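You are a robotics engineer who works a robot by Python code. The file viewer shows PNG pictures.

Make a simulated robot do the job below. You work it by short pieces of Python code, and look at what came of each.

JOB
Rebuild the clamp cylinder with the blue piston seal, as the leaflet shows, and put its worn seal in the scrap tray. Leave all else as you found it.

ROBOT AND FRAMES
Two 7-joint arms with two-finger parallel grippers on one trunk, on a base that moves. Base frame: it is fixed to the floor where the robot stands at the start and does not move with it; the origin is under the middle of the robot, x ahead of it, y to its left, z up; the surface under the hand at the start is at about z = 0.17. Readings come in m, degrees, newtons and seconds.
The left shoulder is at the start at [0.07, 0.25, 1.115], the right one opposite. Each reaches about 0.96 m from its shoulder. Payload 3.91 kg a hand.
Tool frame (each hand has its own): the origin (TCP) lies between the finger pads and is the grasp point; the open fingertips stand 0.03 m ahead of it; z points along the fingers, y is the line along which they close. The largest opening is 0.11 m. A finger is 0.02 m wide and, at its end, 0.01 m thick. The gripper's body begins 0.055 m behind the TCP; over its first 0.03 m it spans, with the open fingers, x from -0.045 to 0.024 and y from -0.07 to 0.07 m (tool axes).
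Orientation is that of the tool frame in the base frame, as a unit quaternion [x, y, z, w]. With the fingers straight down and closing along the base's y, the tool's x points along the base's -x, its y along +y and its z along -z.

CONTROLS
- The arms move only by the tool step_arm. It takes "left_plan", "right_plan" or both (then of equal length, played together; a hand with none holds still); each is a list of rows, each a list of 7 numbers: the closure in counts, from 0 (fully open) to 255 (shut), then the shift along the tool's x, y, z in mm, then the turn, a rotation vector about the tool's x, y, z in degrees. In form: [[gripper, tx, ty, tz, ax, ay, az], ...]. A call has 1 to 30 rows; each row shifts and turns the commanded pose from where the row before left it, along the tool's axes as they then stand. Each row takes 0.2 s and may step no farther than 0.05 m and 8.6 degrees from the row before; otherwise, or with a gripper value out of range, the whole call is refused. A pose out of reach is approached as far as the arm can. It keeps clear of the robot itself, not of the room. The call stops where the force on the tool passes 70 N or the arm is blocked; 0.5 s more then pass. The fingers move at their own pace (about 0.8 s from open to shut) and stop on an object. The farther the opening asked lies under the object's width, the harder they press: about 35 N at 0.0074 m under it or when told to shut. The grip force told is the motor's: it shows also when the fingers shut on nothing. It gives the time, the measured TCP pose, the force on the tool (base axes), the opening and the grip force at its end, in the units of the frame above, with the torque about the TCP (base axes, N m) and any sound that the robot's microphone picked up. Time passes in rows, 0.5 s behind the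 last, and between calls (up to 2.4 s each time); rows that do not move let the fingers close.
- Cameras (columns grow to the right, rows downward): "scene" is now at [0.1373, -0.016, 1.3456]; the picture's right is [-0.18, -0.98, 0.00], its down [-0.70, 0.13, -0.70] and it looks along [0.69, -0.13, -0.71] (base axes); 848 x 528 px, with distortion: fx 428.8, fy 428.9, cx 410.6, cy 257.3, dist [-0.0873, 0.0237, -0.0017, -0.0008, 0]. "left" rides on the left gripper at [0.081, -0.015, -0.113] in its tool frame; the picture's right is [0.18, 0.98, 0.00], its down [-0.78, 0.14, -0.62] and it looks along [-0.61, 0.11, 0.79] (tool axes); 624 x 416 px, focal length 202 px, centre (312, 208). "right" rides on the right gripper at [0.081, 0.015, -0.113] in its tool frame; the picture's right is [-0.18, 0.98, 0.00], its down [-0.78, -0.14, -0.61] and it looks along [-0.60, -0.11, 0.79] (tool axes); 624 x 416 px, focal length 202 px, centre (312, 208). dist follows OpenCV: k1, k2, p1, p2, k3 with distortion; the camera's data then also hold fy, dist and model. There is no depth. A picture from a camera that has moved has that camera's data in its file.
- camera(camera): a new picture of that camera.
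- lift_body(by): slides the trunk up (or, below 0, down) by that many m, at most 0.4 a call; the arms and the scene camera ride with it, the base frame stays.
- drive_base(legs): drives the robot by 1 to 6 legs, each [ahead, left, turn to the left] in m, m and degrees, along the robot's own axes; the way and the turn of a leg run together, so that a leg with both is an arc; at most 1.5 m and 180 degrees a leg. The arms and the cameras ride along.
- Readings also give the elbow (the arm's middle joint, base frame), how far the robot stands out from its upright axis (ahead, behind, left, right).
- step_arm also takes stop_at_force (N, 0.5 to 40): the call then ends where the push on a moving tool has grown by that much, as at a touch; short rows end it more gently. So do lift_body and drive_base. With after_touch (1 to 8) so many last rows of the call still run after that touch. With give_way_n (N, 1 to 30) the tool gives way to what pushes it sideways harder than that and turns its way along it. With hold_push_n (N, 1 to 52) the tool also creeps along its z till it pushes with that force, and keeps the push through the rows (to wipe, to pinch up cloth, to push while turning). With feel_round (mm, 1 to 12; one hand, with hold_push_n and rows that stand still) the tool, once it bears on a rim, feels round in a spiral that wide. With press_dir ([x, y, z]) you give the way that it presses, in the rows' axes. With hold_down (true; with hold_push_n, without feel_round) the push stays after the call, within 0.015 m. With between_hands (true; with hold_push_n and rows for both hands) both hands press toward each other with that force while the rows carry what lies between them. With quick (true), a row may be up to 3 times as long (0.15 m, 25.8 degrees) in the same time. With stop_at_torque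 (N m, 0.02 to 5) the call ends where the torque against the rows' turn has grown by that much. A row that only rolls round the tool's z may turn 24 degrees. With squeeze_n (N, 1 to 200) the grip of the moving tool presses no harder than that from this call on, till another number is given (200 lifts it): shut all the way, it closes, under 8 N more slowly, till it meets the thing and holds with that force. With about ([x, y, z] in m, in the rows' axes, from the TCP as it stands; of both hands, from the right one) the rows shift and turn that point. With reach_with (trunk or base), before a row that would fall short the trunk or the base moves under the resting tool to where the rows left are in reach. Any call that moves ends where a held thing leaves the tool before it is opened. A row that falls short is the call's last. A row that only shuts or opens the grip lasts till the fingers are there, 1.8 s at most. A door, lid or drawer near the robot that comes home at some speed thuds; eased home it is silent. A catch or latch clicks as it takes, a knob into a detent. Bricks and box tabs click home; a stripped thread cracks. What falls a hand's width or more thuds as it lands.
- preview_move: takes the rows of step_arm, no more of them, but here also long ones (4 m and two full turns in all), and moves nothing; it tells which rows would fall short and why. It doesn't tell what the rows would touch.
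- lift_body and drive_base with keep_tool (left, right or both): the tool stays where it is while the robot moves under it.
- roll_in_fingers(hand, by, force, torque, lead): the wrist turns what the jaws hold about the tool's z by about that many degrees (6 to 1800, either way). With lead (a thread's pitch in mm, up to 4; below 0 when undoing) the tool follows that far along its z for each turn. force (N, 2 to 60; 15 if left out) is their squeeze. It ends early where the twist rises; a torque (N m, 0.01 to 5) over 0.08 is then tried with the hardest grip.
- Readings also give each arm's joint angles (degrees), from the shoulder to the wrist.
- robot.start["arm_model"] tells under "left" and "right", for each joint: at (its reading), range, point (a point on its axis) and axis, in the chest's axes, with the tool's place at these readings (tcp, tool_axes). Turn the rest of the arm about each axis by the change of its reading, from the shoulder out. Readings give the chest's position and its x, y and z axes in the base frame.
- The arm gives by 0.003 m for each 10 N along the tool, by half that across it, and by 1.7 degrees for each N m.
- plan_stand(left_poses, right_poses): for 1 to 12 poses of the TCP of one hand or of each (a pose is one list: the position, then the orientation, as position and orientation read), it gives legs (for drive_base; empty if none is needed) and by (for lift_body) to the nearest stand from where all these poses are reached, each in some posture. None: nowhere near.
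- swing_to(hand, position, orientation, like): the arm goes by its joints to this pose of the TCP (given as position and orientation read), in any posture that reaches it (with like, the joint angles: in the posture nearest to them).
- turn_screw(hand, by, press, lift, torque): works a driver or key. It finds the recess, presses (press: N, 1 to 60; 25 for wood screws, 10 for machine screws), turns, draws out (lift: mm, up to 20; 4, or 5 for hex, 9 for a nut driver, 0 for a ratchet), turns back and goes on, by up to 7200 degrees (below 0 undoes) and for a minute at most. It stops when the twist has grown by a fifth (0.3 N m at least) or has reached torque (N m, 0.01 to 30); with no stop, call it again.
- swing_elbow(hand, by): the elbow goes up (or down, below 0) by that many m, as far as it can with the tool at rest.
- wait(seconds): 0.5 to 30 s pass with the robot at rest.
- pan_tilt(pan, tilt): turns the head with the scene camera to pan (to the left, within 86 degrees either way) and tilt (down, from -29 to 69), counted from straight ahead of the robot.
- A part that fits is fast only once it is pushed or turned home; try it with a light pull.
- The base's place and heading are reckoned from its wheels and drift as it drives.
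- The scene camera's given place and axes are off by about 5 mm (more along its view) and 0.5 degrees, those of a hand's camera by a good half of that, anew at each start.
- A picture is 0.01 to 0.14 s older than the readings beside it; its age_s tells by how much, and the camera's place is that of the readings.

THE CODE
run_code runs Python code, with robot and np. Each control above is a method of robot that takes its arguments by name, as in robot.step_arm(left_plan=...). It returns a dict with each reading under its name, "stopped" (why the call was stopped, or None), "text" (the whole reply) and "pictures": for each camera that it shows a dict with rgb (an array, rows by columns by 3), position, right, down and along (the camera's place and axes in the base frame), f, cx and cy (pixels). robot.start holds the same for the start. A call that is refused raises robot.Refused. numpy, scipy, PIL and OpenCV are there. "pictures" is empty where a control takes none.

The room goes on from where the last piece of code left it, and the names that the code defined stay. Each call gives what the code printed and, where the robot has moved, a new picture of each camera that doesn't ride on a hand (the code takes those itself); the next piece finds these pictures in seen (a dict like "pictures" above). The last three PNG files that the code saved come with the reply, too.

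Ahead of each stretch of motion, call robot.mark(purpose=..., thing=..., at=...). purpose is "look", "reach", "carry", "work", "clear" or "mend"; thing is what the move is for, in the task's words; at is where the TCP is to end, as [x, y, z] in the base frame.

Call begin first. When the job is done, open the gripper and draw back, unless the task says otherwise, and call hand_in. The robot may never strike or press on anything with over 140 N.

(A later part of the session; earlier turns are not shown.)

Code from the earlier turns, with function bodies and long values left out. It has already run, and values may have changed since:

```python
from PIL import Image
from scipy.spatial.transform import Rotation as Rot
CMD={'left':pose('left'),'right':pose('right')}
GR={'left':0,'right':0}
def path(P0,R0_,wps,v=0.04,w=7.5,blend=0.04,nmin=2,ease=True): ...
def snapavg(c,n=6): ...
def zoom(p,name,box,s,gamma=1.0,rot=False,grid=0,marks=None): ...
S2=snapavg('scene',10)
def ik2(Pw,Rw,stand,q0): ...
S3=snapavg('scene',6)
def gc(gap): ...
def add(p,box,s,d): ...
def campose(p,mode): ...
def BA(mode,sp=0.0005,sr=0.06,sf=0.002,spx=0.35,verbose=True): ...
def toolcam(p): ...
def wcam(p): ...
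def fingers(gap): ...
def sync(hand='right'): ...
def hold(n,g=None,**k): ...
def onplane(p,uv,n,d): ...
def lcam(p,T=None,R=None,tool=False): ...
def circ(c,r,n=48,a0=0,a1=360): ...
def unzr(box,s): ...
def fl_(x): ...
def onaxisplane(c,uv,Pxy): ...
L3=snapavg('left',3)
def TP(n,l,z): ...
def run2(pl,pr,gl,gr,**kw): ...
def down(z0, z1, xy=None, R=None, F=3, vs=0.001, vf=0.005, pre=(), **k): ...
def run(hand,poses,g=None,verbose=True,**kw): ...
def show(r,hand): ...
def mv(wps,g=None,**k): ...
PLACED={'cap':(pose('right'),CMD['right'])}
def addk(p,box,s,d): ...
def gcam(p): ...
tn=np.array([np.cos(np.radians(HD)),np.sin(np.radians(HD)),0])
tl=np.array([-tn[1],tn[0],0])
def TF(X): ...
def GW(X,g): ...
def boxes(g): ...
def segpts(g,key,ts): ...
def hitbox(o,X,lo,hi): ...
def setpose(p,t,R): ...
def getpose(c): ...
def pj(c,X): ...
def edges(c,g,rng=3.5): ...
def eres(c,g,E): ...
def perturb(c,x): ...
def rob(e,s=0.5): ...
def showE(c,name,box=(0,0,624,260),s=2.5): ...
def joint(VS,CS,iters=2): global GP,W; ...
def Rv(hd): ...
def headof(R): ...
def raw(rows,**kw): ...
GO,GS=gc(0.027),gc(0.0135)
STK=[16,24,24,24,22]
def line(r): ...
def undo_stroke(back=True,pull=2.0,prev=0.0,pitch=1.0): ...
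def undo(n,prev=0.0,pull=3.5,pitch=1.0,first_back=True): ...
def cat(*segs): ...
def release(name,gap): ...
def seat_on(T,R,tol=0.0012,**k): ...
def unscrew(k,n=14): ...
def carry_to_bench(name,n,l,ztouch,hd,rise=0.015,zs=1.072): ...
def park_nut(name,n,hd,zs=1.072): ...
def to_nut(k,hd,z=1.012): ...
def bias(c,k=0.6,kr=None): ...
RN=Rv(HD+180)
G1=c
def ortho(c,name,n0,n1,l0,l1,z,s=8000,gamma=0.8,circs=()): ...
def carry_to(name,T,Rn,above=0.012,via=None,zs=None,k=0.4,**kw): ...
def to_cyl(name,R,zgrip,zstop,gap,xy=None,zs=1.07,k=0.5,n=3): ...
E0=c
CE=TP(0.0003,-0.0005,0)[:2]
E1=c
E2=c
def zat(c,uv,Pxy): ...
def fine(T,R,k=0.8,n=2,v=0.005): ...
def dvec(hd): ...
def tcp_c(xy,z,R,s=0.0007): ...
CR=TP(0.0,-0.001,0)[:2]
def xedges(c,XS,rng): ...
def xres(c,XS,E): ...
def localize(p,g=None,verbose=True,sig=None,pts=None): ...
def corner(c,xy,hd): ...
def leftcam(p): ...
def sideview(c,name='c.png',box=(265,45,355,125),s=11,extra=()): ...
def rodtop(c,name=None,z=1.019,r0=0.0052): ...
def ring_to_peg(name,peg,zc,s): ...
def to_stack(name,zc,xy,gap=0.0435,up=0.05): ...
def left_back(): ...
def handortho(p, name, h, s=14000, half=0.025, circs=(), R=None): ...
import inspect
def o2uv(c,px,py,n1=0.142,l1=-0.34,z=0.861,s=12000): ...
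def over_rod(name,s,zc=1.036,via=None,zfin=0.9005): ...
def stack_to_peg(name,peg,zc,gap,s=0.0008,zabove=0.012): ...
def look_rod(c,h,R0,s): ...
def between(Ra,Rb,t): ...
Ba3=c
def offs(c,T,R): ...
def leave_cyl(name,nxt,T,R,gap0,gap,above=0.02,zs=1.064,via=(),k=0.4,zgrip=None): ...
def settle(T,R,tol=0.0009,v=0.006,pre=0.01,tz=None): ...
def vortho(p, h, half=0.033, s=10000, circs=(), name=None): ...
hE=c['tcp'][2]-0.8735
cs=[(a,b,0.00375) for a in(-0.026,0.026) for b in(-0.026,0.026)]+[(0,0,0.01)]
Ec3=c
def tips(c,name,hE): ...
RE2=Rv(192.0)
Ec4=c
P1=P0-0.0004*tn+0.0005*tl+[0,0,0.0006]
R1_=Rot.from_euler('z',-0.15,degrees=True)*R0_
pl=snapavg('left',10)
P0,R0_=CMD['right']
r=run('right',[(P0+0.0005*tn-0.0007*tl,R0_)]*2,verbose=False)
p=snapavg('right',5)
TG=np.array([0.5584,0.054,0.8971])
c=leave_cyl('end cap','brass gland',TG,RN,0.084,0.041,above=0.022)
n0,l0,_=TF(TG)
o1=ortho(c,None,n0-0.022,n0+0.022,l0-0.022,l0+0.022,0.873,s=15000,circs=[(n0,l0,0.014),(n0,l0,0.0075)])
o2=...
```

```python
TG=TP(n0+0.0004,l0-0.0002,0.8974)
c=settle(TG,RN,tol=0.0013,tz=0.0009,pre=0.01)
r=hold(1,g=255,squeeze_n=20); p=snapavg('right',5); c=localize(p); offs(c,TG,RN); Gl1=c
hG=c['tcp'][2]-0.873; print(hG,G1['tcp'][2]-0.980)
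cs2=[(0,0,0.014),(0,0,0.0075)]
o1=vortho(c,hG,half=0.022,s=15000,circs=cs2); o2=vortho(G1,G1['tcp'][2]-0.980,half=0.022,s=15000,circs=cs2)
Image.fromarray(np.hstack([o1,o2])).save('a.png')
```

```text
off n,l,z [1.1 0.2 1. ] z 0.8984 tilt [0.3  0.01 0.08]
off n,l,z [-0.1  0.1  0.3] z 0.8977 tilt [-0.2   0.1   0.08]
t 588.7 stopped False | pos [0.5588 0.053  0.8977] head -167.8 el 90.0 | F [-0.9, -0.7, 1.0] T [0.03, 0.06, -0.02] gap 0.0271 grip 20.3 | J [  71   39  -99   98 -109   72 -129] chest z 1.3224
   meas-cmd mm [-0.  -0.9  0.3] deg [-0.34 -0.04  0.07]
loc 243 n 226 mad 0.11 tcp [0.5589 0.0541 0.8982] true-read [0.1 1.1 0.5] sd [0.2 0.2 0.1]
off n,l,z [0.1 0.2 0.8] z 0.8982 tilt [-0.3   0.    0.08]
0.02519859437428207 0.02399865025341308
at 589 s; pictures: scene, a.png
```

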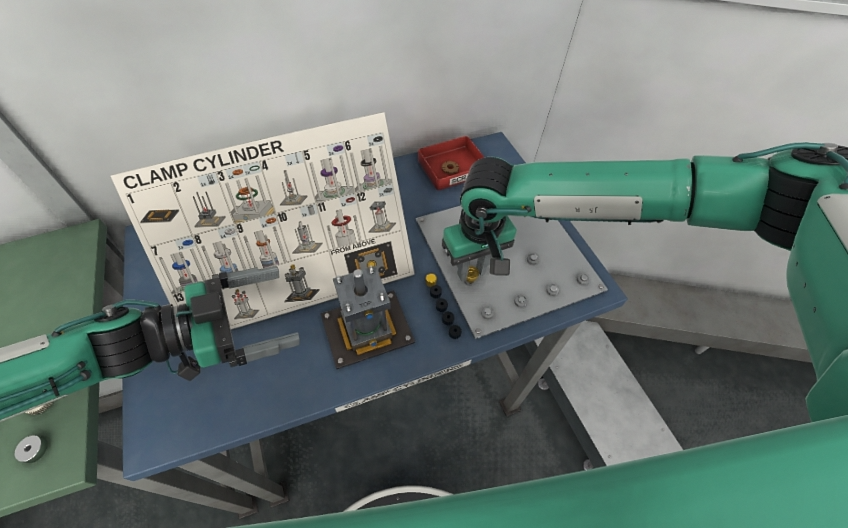

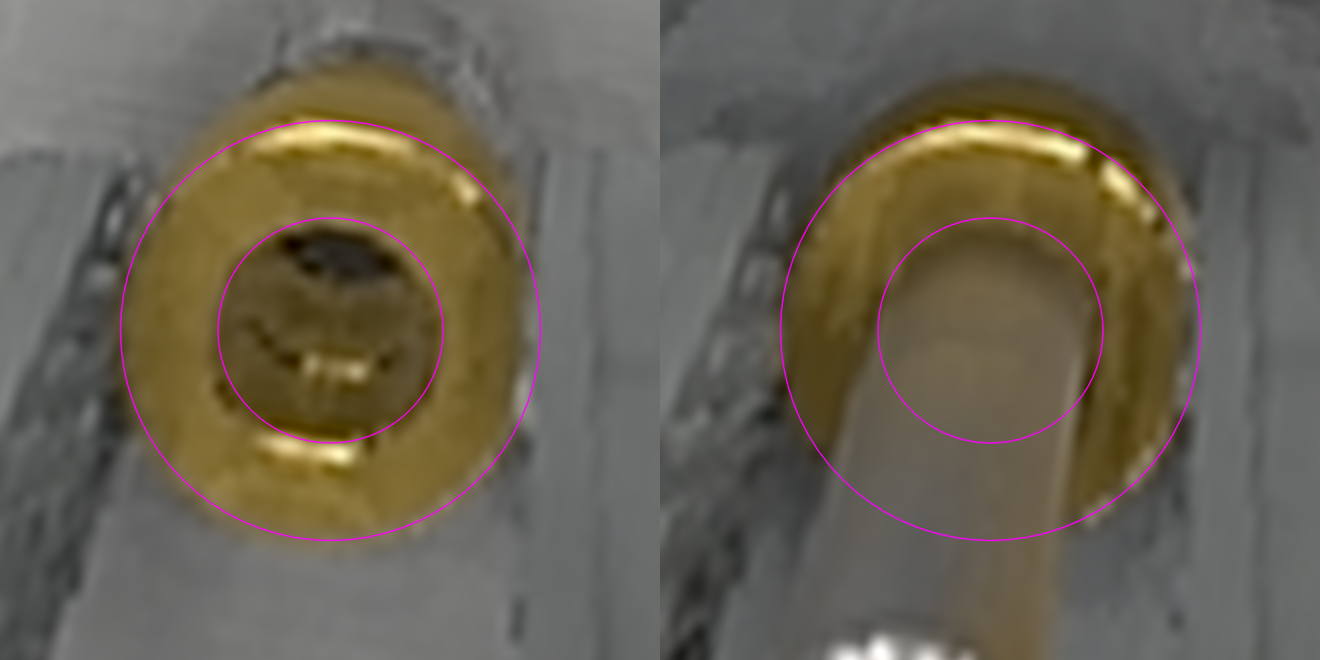

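```python
robot.mark(purpose="carry",thing="brass gland",at=[CE[0],CE[1],1.005])
P0=CMD['right'][0]
inh=np.array([-0.0003,-0.0003,0]); G_=np.r_[CR,0]-RN.apply(inh)
wps=[(P0+[0,0,0.12],RN),(TP(0.008,-0.08,1.095),RN),(np.r_[G_[:2],1.095],RN),(np.r_[G_[:2],1.078],RN)]
r=mv(wps,v=0.035,blend=[0.05,0.04,0.012])
p=snapavg('right',5); c=localize(p); offs(c,np.r_[G_[:2],1.078],RN); Gl2=c
nr,lr,_=TF(np.r_[CR,0]); ne,le,_=TF(np.r_[CE,0])
o1=ortho(c,None,-0.02,0.02,-0.02,0.02,1.019,s=15000,circs=[(nr,lr,0.0052)])
o2=ortho(c,None,-0.02,0.02,-0.02,0.02,0.972,s=15000,circs=[(ne,le,0.01),(nr,lr,0.007)])
Image.fromarray(np.hstack([o1,o2])).save('a.png')
pl=snapavg('left',5); cl=leftcam(pl); C_=c['tcp']+c['Rt'].apply(inh+[0,0,hG+0.02])
zoom(pl,'c.png',(265,160,335,230),13,0.7,rot=True,marks=[pj(cl,e)[0] for e in (circ(C_,0.0095),circ(np.r_[CR,1.017],0.007))])
```

```text
t 592.4 stopped False | pos [0.4864 0.2519 1.0764] head -167.8 el 90.2 | F [0.5, 0.3, -1.7] T [0.04, -0.01, -0.04] gap 0.0271 grip 20.3 | J [  84   18  -92  108  -97   88 -102] chest z 1.3222
   meas-cmd mm [-2.1 -2.  -1.6] deg [ 0.02 -0.23  0.07]
loc 244 n 322 mad 0.07 tcp [0.4859 0.2532 1.0763] true-read [-0.5  1.3 -0.1] sd [0.5 0.3 0.4]
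off n,l,z [-2.7 -0.1 -1.7] z 1.0763 tilt [-0.09 -0.14  0.03]
left shift [-0.31  0.19]
at 592 s; pictures: scene, a.png, c.png
```

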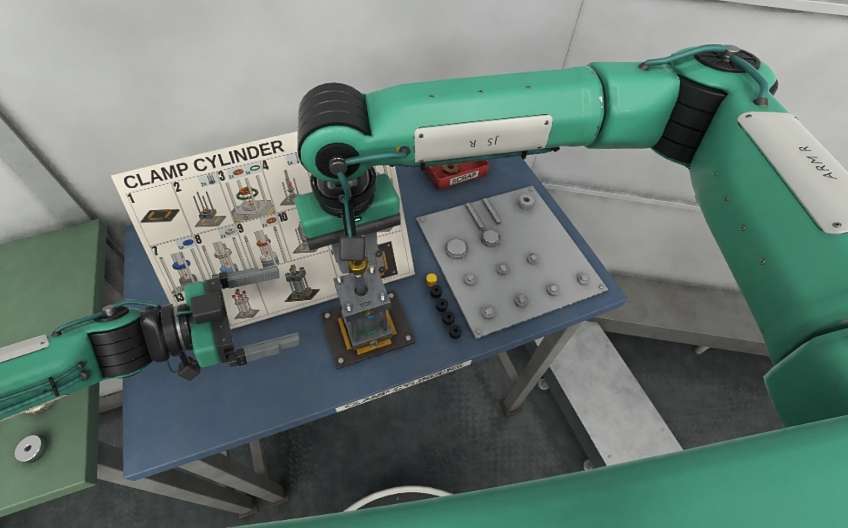

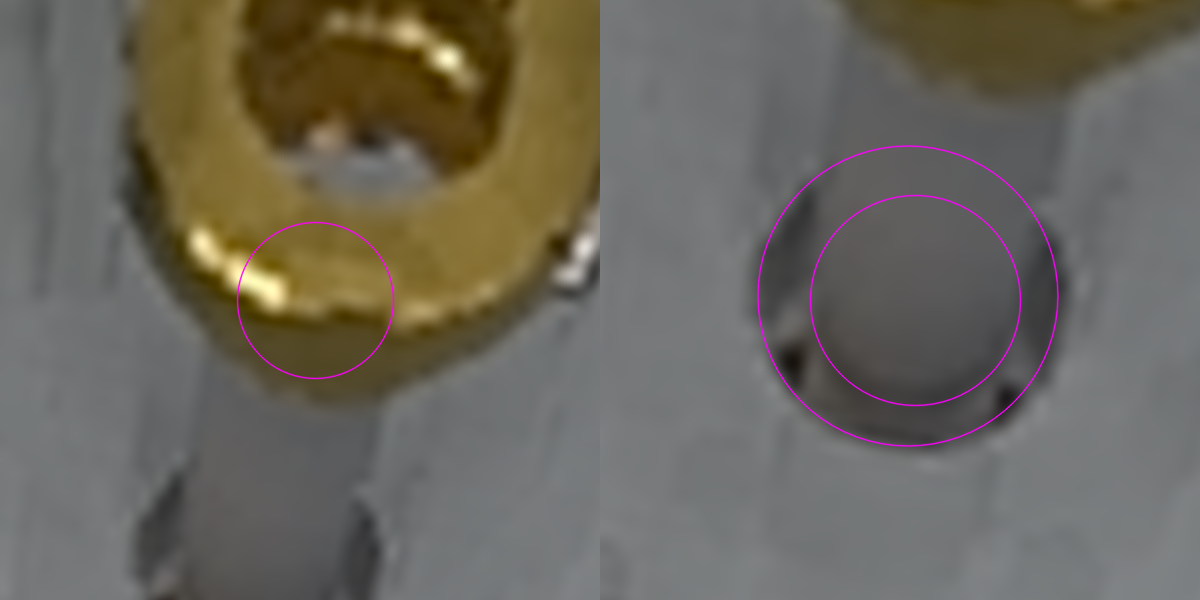

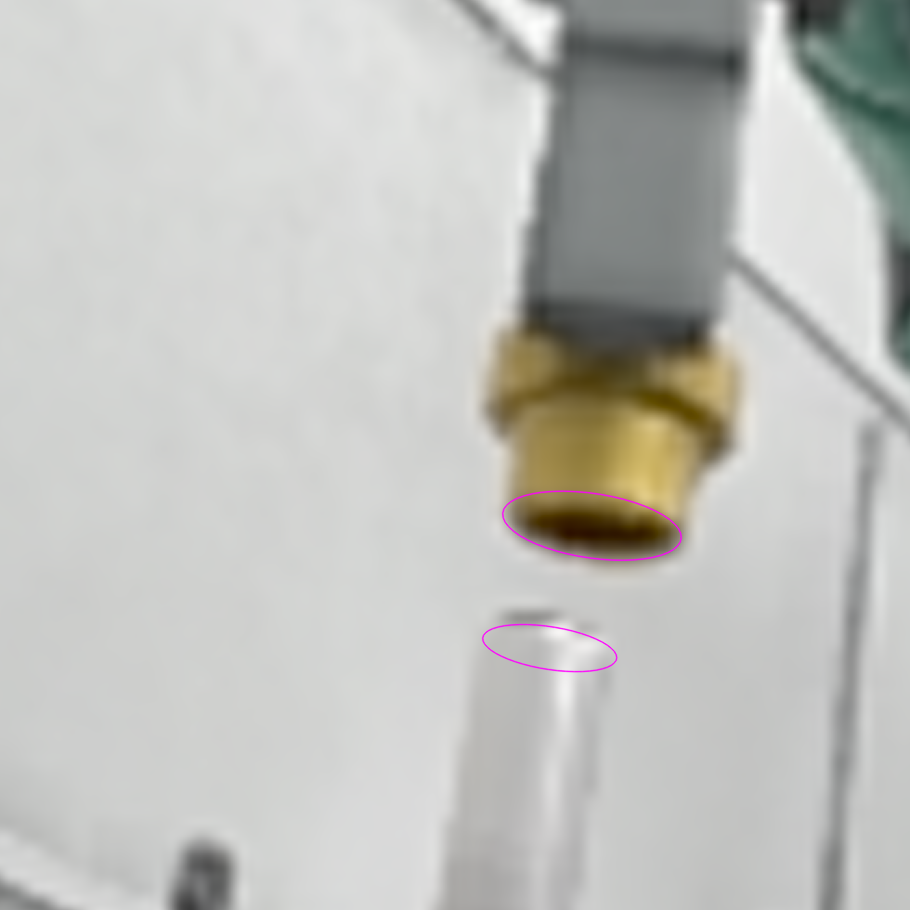

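```python
print(bias(c,0.55))
G_=np.r_[CR,0]-RN.apply(inh)+0.0004*tn+0.0002*tl; G_[2]=1.068
r=mv([(G_+[0,0,0.003],RN),(G_,RN)],v=0.003,blend=0.002,verbose=False)
p=snapavg('right',5); c=localize(p); offs(c,G_,RN)
pl=snapavg('left',5); cl=leftcam(pl); C_=c['tcp']+c['Rt'].apply(inh+[0,0,hG+0.02])
zoom(pl,'c.png',(265,160,335,230),13,0.7,rot=True,marks=[pj(cl,e)[0] for e in (circ(C_,0.0095),circ(np.r_[CR,1.017],0.007))])
```

```text
[-2.6  -0.68 -1.68 -0.09 -0.14  0.03]
loc 246 n 321 mad 0.07 tcp [0.4886 0.2549 1.0679] true-read [-0.7  0.4 -0.8] sd [0.5 0.3 0.4]
off n,l,z [-0.   0.8 -0.1] z 1.0679 tilt [-0.08 -0.17  0.03]
left shift [-0.26  0.16]
at 594 s; pictures: scene, c.png
```

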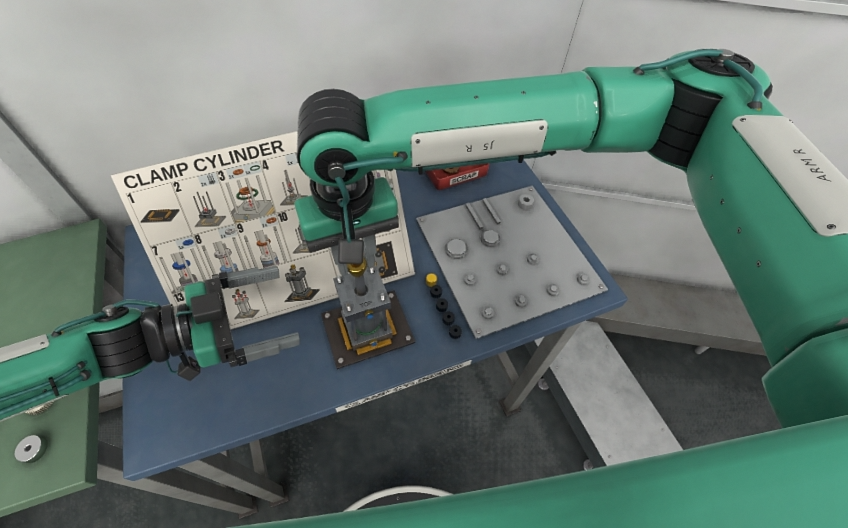

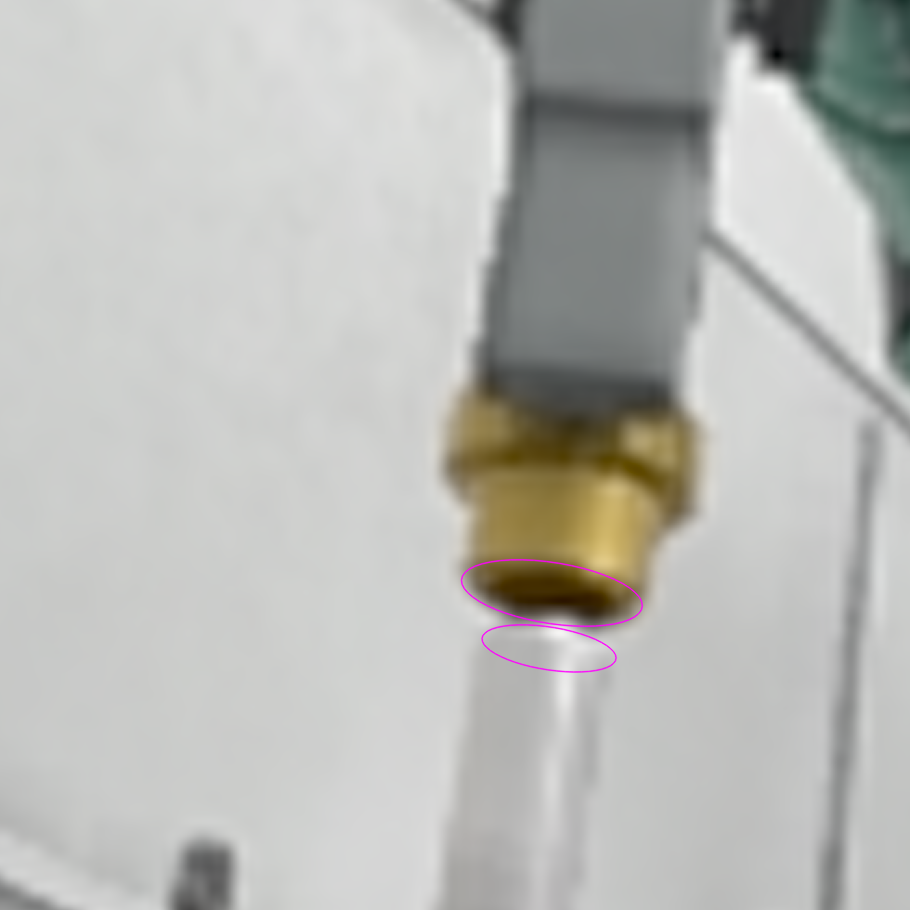

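```python
print(bias(c,0.8))
zs=list(np.arange(1.0675,1.055,-0.0015))+list(np.arange(1.053,1.024,-0.004))+[1.0225,1.021]
r=run('right',[(np.r_[G_[:2],z],RN) for z in zs],stop_at_force=3.5)
p=snapavg('right',5); c=localize(p); GH=np.r_[CE,0]-RN.apply(inh)-0.0002*tl; offs(c,np.r_[GH[:2],1.021],RN)
o1=vortho(c,hG,half=0.022,s=15000,circs=[(-0.0003,-0.0003,0.014)])
o2=ortho(c,None,-0.022,0.022,-0.022,0.022,0.972,s=15000,circs=[(ne,le,0.01)])
Image.fromarray(np.hstack([o1[:660,:660],o2[:660,:660]])).save('a.png')
zoom(snapavg('left',5),'c.png',(265,130,335,200),13,0.7,rot=True)
```

```text
[-0.21  0.79 -0.11 -0.08 -0.17  0.03]
t 598.1 stopped False | pos [0.4899 0.2524 1.0197] head -167.8 el 90.2 | F [0.2, 0.8, -1.3] T [-0.01, -0.03, 0.01] gap 0.0271 grip 20.2 | J [  80   18  -96  106 -102   84 -103] chest z 1.3254
   meas-cmd mm [ 1.1 -1.7 -1.3] deg [ 0.02 -0.23  0.07]
loc 248 n 288 mad 0.06 tcp [0.4891 0.254  1.0204] true-read [-0.8  1.6  0.7] sd [0.4 0.3 0.3]
off n,l,z [ 0.4 -0.3 -0.6] z 1.0204 tilt [-0.09 -0.16  0.04]
at 598 s; pictures: scene, a.png, c.png
```

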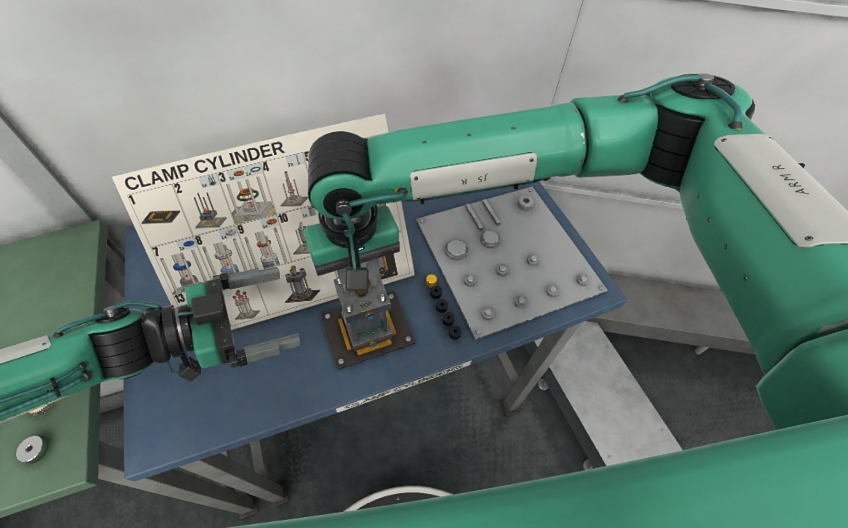

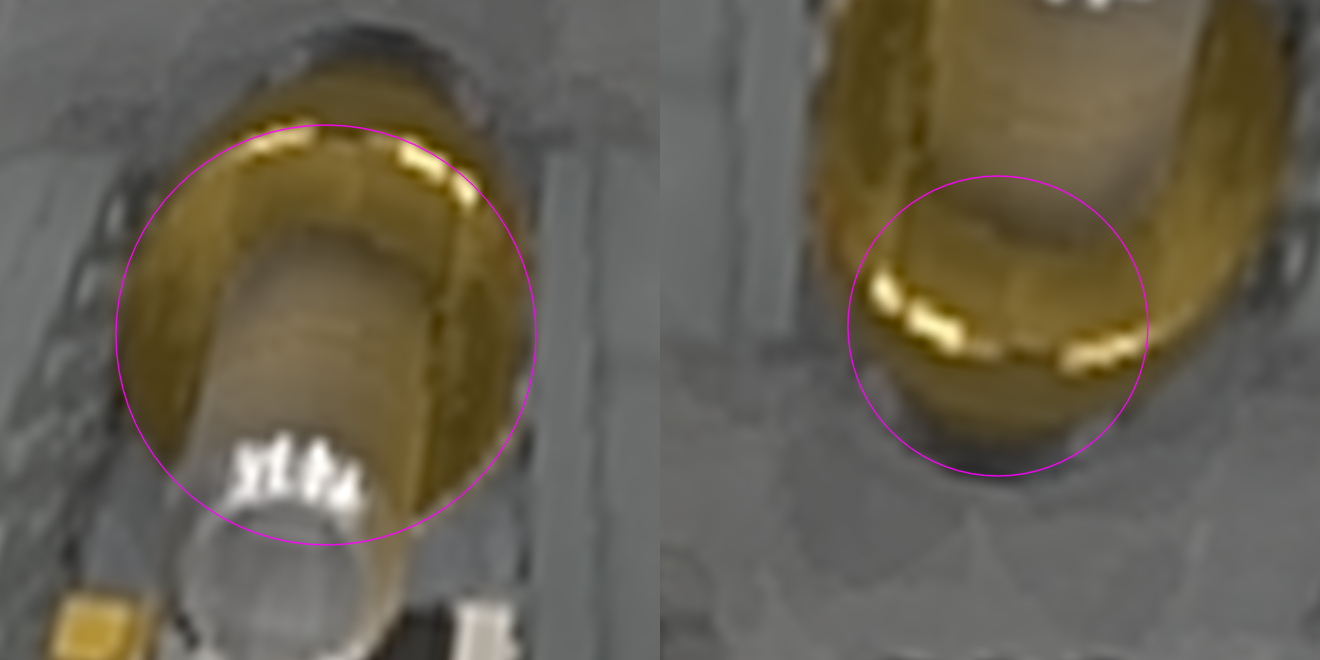

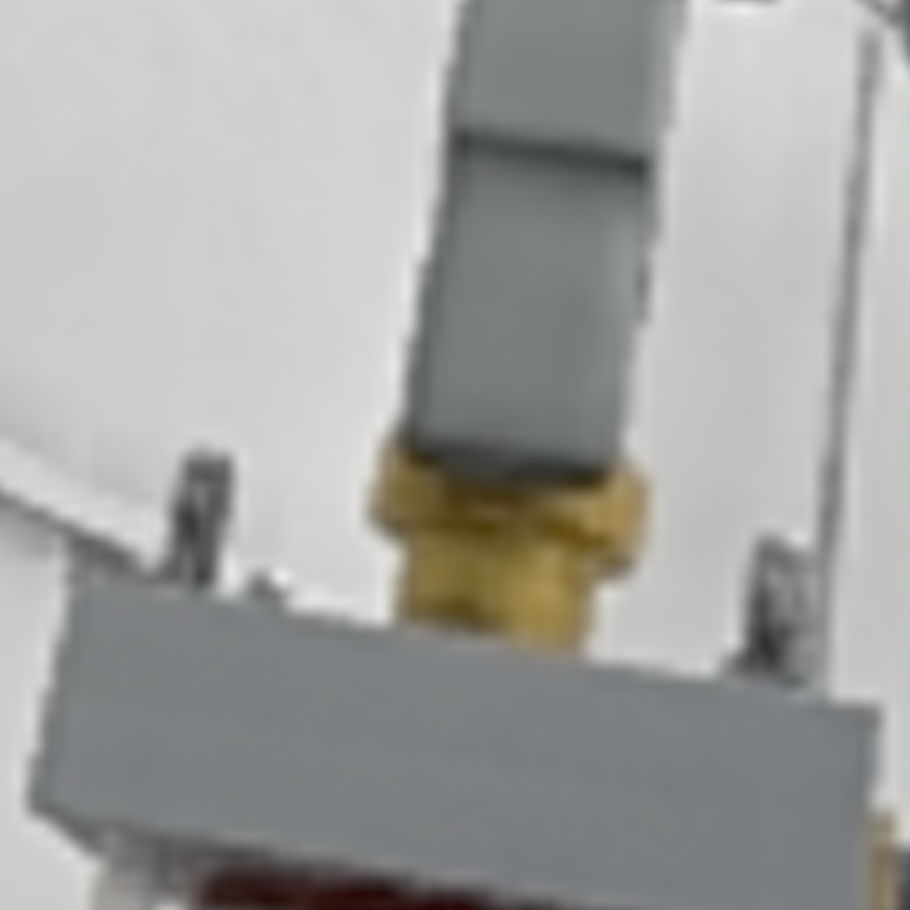

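```python
print(bias(c,0.7))
zs=list(np.arange(1.020,1.0025,-0.0012))
r=run('right',[(np.r_[GH[:2],z],RN) for z in zs],stop_at_force=6)
p=snapavg('right',5); c=localize(p); offs(c,np.r_[GH[:2],1.005],RN); Gl3=c
o1=vortho(c,hG,half=0.022,s=15000,circs=[(-0.0003,-0.0003,0.014)]); o2=vortho(G1,G1['tcp'][2]-0.980,half=0.022,s=15000,circs=[(-0.0003,-0.0003,0.014)])
Image.fromarray(np.hstack([o1,o2])).save('a.png')
zoom(snapavg('left',5),'c.png',(265,130,335,200),13,0.7,rot=True)
```

```text
[ 0.34 -0.16 -0.6  -0.09 -0.16  0.04]
t 601.4 stopped False | pos [0.4891 0.2529 1.0046] head -167.8 el 90.2 | F [-0.4, -0.4, 1.1] T [-0.05, 0.01, 0.01] gap 0.0271 grip 20.5 | J [  78   17  -97  105 -104   83 -103] chest z 1.3254
   meas-cmd mm [ 0.4 -1.3  1.4] deg [-0.09 -0.24  0.07]
loc 250 n 275 mad 0.06 tcp [0.4888 0.2546 1.0047] true-read [-0.3  1.7  0.1] sd [0.4 0.3 0.3]
off n,l,z [ 0.2  0.4 -0.3] z 1.0047 tilt [-0.12 -0.16  0.02]
at 601 s; pictures: scene, a.png, c.png
```

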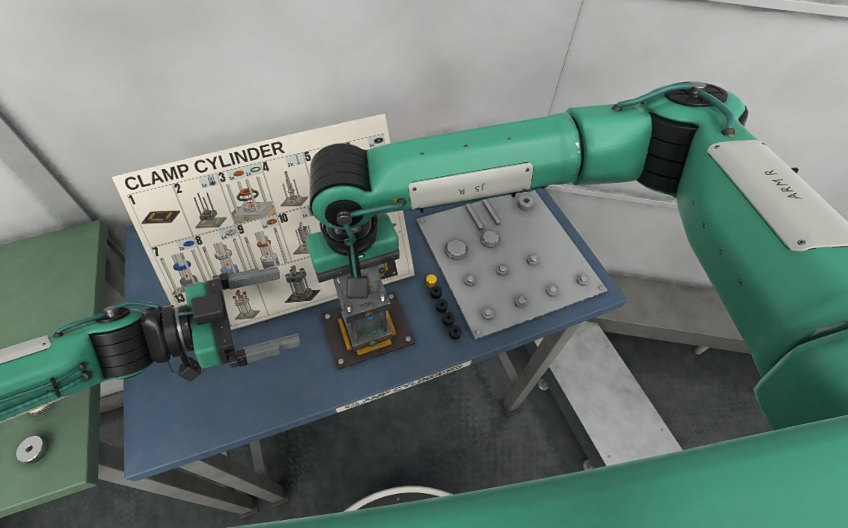

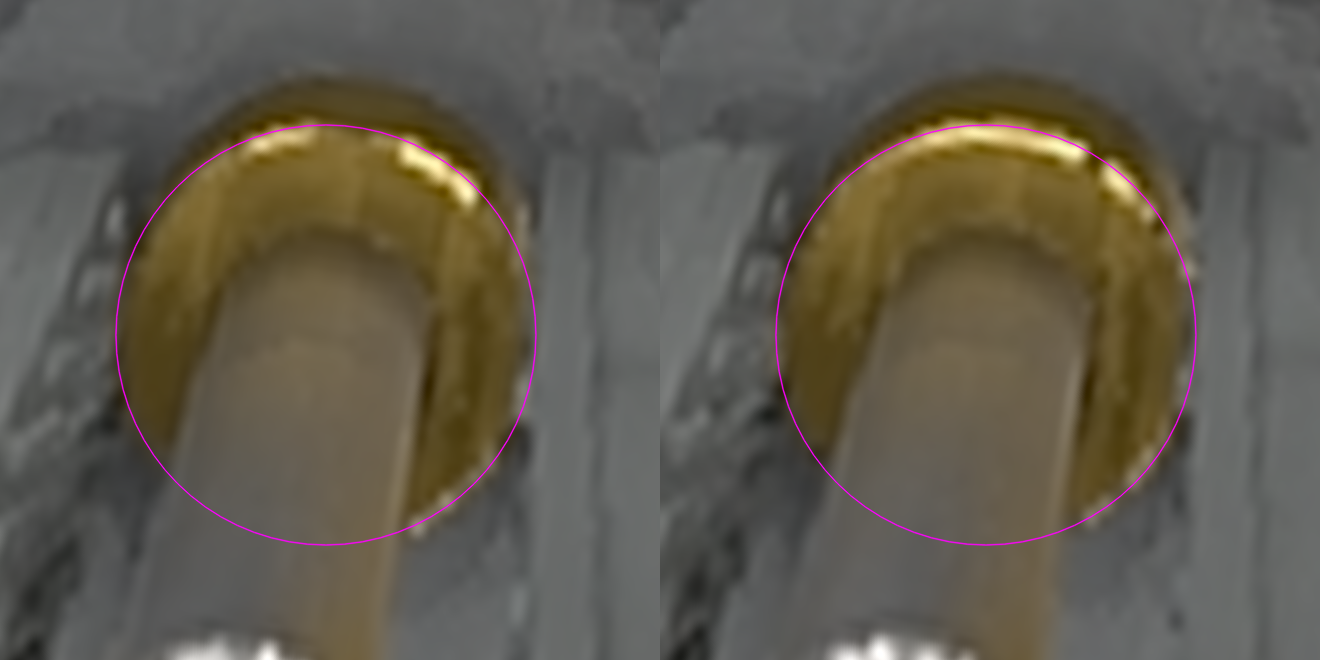

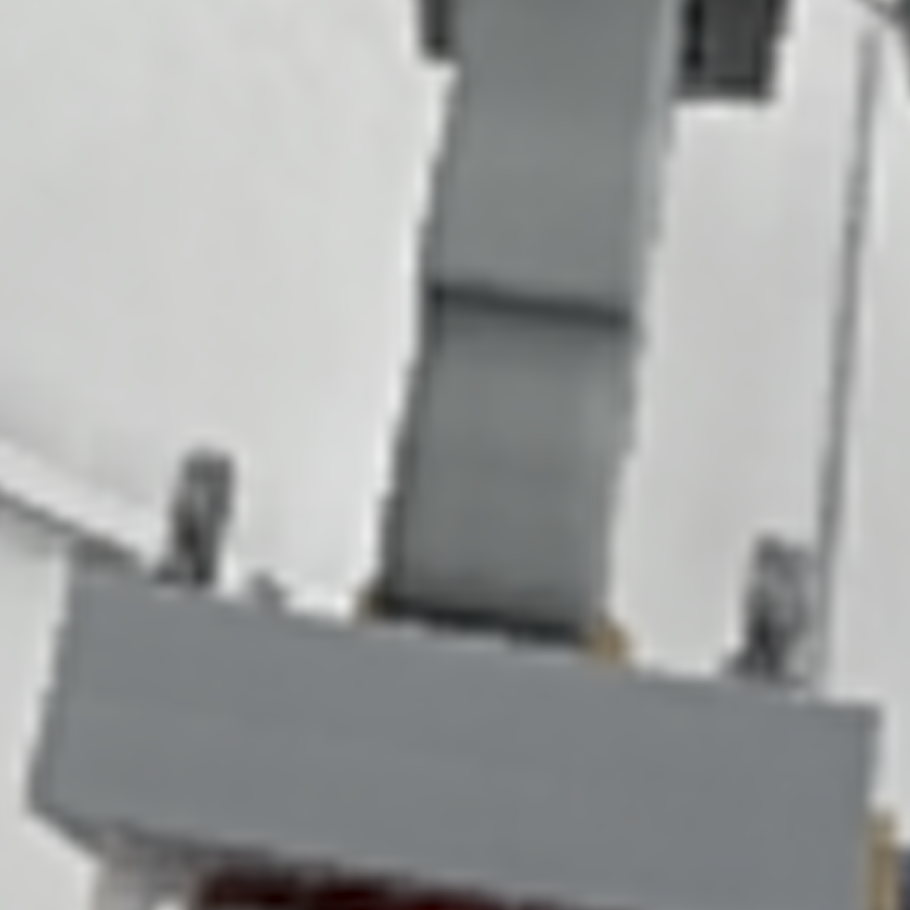

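```python
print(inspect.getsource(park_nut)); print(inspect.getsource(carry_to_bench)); print(STK,GO,GS,gc(0.03),gc(0.028))
for k in ['S0','S1','S2','S3','S4','L0','L1','L2','L3','R1','R2','R3']:
    v=globals()[k]; print(k,v['cam'] if 'cam' in v else '',np.round(v['position'],3),np.round(v['along'],2))
zoom(S3,'a.png',(215,195,420,330),6,0.9)
zoom(S2,'b.png',(215,195,420,330),6,0.9)
o=zoom(Ba3,'c.png',(130,0,400,90),5,0.8)
```

```text
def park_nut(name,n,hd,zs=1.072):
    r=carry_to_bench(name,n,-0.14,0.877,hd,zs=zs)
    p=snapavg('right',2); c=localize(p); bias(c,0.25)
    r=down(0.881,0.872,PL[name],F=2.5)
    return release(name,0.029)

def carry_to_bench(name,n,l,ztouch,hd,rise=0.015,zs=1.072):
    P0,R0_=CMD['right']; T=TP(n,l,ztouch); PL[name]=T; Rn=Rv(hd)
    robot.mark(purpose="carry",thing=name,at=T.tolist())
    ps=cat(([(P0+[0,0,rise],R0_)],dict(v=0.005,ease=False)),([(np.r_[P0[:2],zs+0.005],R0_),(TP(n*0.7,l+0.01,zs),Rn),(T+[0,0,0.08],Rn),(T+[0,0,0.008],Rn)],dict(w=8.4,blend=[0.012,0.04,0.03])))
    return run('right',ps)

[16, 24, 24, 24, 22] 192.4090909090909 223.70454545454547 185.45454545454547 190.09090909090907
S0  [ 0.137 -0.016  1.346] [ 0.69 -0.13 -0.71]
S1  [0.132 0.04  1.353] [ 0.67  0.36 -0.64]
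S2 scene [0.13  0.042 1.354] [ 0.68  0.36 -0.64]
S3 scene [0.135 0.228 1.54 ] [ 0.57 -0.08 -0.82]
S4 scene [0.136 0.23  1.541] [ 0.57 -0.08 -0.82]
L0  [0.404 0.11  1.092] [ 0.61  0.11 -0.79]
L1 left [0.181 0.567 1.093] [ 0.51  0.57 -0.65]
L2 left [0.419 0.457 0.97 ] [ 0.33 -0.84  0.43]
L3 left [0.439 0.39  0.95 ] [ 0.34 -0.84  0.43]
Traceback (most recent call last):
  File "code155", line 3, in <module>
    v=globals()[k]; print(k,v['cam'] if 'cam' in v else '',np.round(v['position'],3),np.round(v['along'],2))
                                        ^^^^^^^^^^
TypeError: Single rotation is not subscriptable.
at 601 s; pictures: none, as the robot has not moved
```

```python
ps=snapavg('scene',8)
zoom(ps,'a.png',(215,230,345,330),9,0.9)
zoom(Ba3,'b.png',(130,0,400,90),5,0.8)
Image.fromarray(L3['rgb']).save('c.png')
for k in ['R2','R4','R5','R6','Rcap0','Rcap1','R7','R8','Na','Nb','Nc']:
    v=globals()[k]
    if isinstance(v,dict): print(k,v.get('cam'),np.round(v['position'],3),np.round(v['along'],2), v['state']['right_position'] if 'state' in v else '', v['state']['right_ft_torque'] if 'state' in v else '', v['state']['right_finger_gap'] if 'state' in v else '')
```

```text
R4 right [0.57  0.262 1.181] [-0.62 -0.02 -0.79] [0.4854, 0.2566, 1.0709] [0.0, -0.02, 0.0] 0.0452
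R5 right [0.57  0.262 1.181] [-0.62 -0.02 -0.79] [0.4855, 0.2568, 1.0709] [0.0, 0.0, -0.04] 0.0452
R6 right [0.57  0.258 1.173] [-0.61 -0.01 -0.79] [0.4892, 0.2537, 1.06] [-0.03, -0.01, -0.02] 0.0192
Rcap0 right [0.571 0.258 1.15 ] [-0.61 -0.01 -0.79] [0.4893, 0.2549, 1.0375] [-0.09, -0.01, 0.03] 0.0193
Rcap1 right [0.651 0.13  0.982] [-0.61 -0.01 -0.79] [0.5677, 0.1268, 0.8699] [-0.01, -0.04, -0.01] 0.0311
R7 right [0.623 0.141 0.995] [-0.61 -0.02 -0.79] [0.5411, 0.1376, 0.8839] [0.0, 0.0, 0.0] 0.0188
R8 right [0.552 0.226 1.143] [-0.61 -0.01 -0.79] [0.4693, 0.2229, 1.0301] [0.01, -0.01, -0.05] 0.0311
Na right [0.551 0.228 1.125] [-0.61 -0.02 -0.79] [0.4694, 0.2247, 1.0114] [0.0, 0.02, 0.01] 0.0311
Nb right [0.388 0.222 1.126] [ 0.62  0.02 -0.79] [0.4697, 0.2233, 1.0139] [0.01, -0.02, -0.02] 0.0322
Nc right [0.453 0.305 1.133] [ 0.13 -0.6  -0.79] [0.469, 0.2226, 1.0181] [-0.01, -0.01, 0.0] 0.0196
at 601 s; pictures: a.png, b.png, c.png
```

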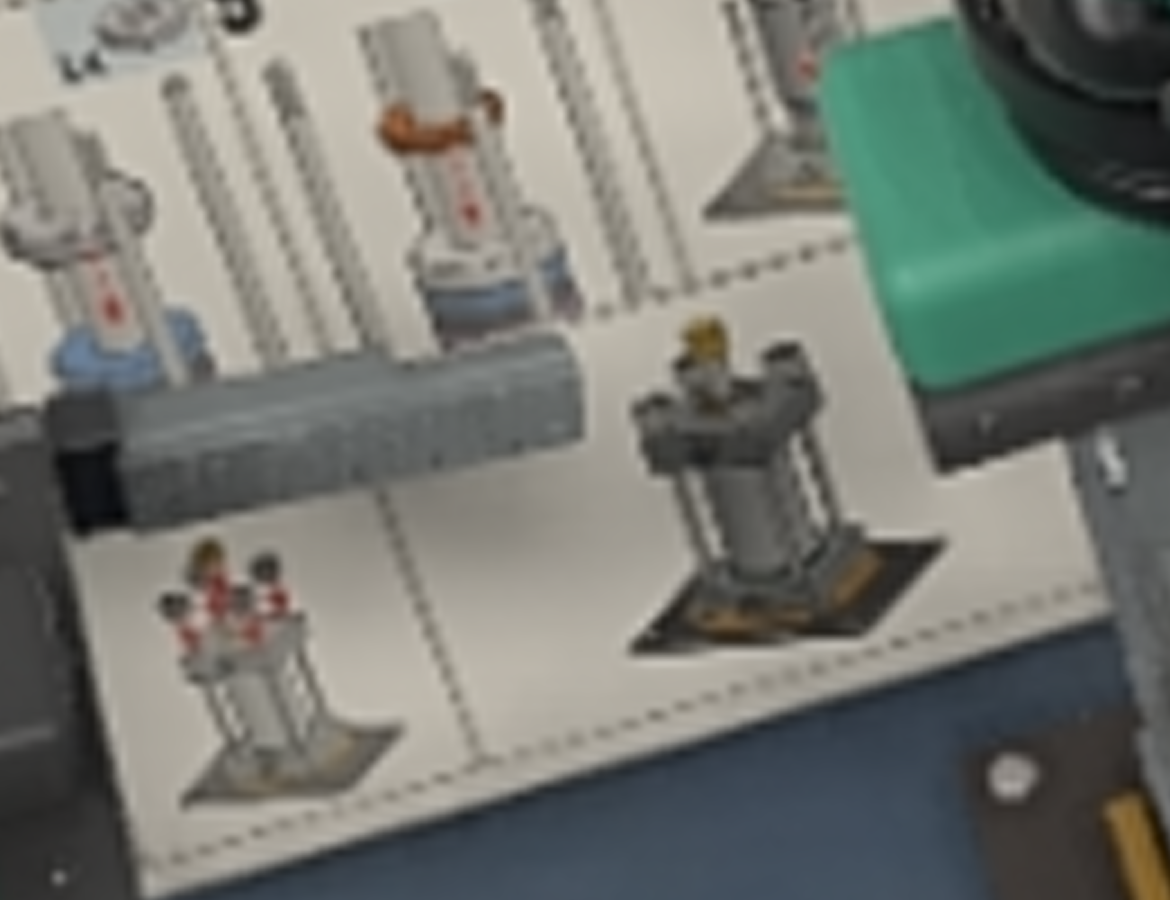

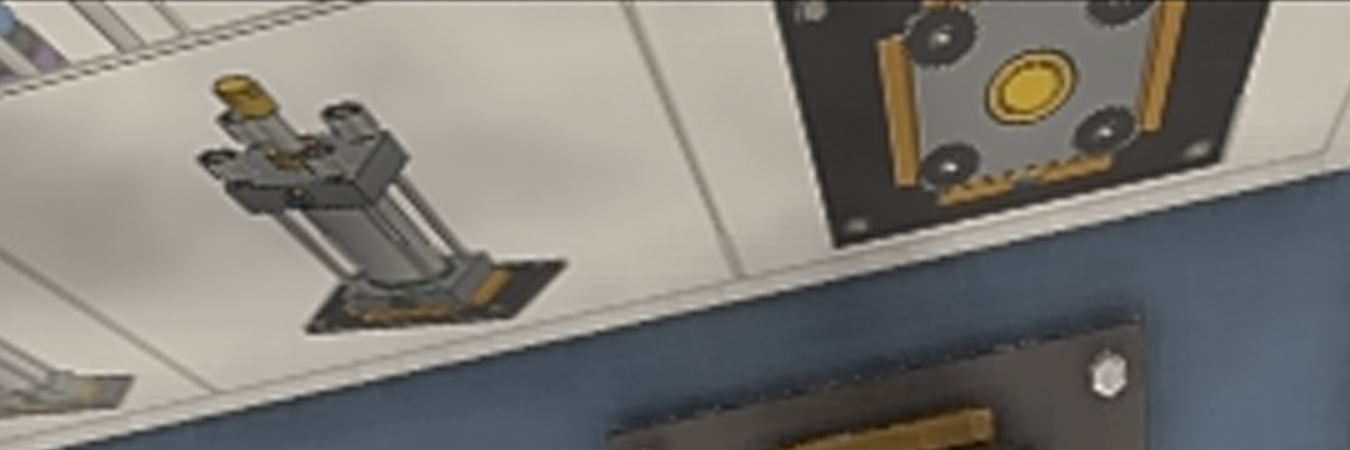

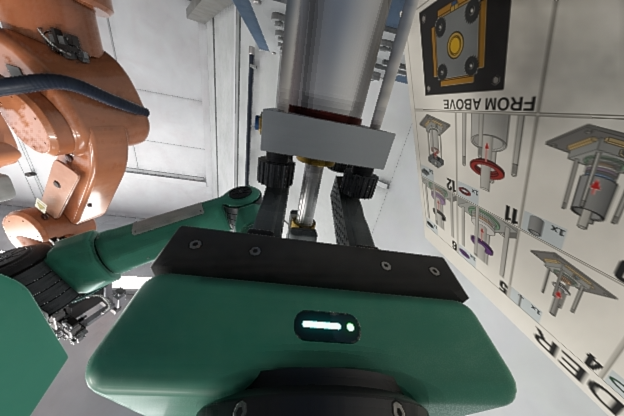

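```python
ZN=0.8584
def fit_dark(c,n0,l0,z,r0=0.0103):
    # centre of a nut's top from the small hole and the rim, by template of a dark disc
    s=10000; hw=0.016; o=ortho(c,None,n0-hw,n0+hw,l0-hw,l0+hw,z,s=s); return o
def to_bench_nut(k,hd,prev,gap0,zs=1.066):
    P0,R0_=CMD['right']; X=PLACED['thumb nut '+k]['c']['tcp']; T=np.r_[X[:2],0.8795]; n,l,_=TF(T)
    robot.mark(purpose="clear",thing=prev,at=[P0[0],P0[1],zs])
    if GR['right']>gc(gap0)+3: hold(1,g=gc(gap0),verbose=False)
    robot.mark(purpose="reach",thing="thumb nut",at=T.tolist())
    h0=(headof(R0_)+30)%360-30
    wps=[(np.r_[P0[:2],zs+0.006],R0_),(TP(0.3*TF(P0)[0]+0.7*n,-0.132,zs-0.005),Rv(h0+0.75*(hd-h0))),(T+[0,0,0.09],Rv(hd)),(T+[0,0,0.018],Rv(hd))]
    ps=path(P0,R0_,wps,v=0.04,w=8.4,blend=[0.012,0.045,0.03])
    gs=[gc(gap0) if np.linalg.norm(P_[:2]-P0[:2])<0.03 else gc(0.031) for P_,_ in ps]
    r=run('right',ps,gs); p=snapavg('right',5); c=localize(p); print('bias',bias(c,0.45))
    o1=ortho(c,None,n-0.018,n+0.018,l-0.018,l+0.018,ZN,s=17000,gamma=0.45,circs=[(n,l,0.0103),(n,l,0.003)])
    o2=ortho(PLACED['thumb nut '+k]['c'],None,n-0.018,n+0.018,l-0.018,l+0.018,ZN,s=17000,gamma=0.45,circs=[(n,l,0.0103),(n,l,0.003)])
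    Image.fromarray(np.hstack([o1,o2])).save('a.png'); return c,T
print(bias(c,0.5))
c,TN=to_bench_nut('FL',192,'brass gland',0.04)
ps=snapavg('scene',5); zoom(ps,'b.png',(310,250,470,380),6,0.9)
zoom(snapavg('left',5),'c.png',(250,100,350,210),9,0.7,rot=True)
```

```text
[ 0.12  0.43  1.54 -0.12 -0.16  0.02]
t 604.8 stopped False | pos [0.4822 0.108  0.895 ] head -167.8 el 89.6 | F [0.0, 0.2, -0.1] T [-0.02, 0.01, 0.01] gap 0.0311 grip 0.0 | J [  70   36 -103  109 -114   73 -114] chest z 1.3221
   meas-cmd mm [-2.3 -3.1 -2.5] deg [-0.15  0.33  0.17]
loc 253 n 194 mad 0.09 tcp [0.4827 0.1083 0.8953] true-read [0.5 0.3 0.3] sd [0.3 0.2 0.2]
bias [-1.73 -2.85 -2.24 -0.09  0.32  0.19]
at 605 s; pictures: scene, a.png, b.png, c.png
```

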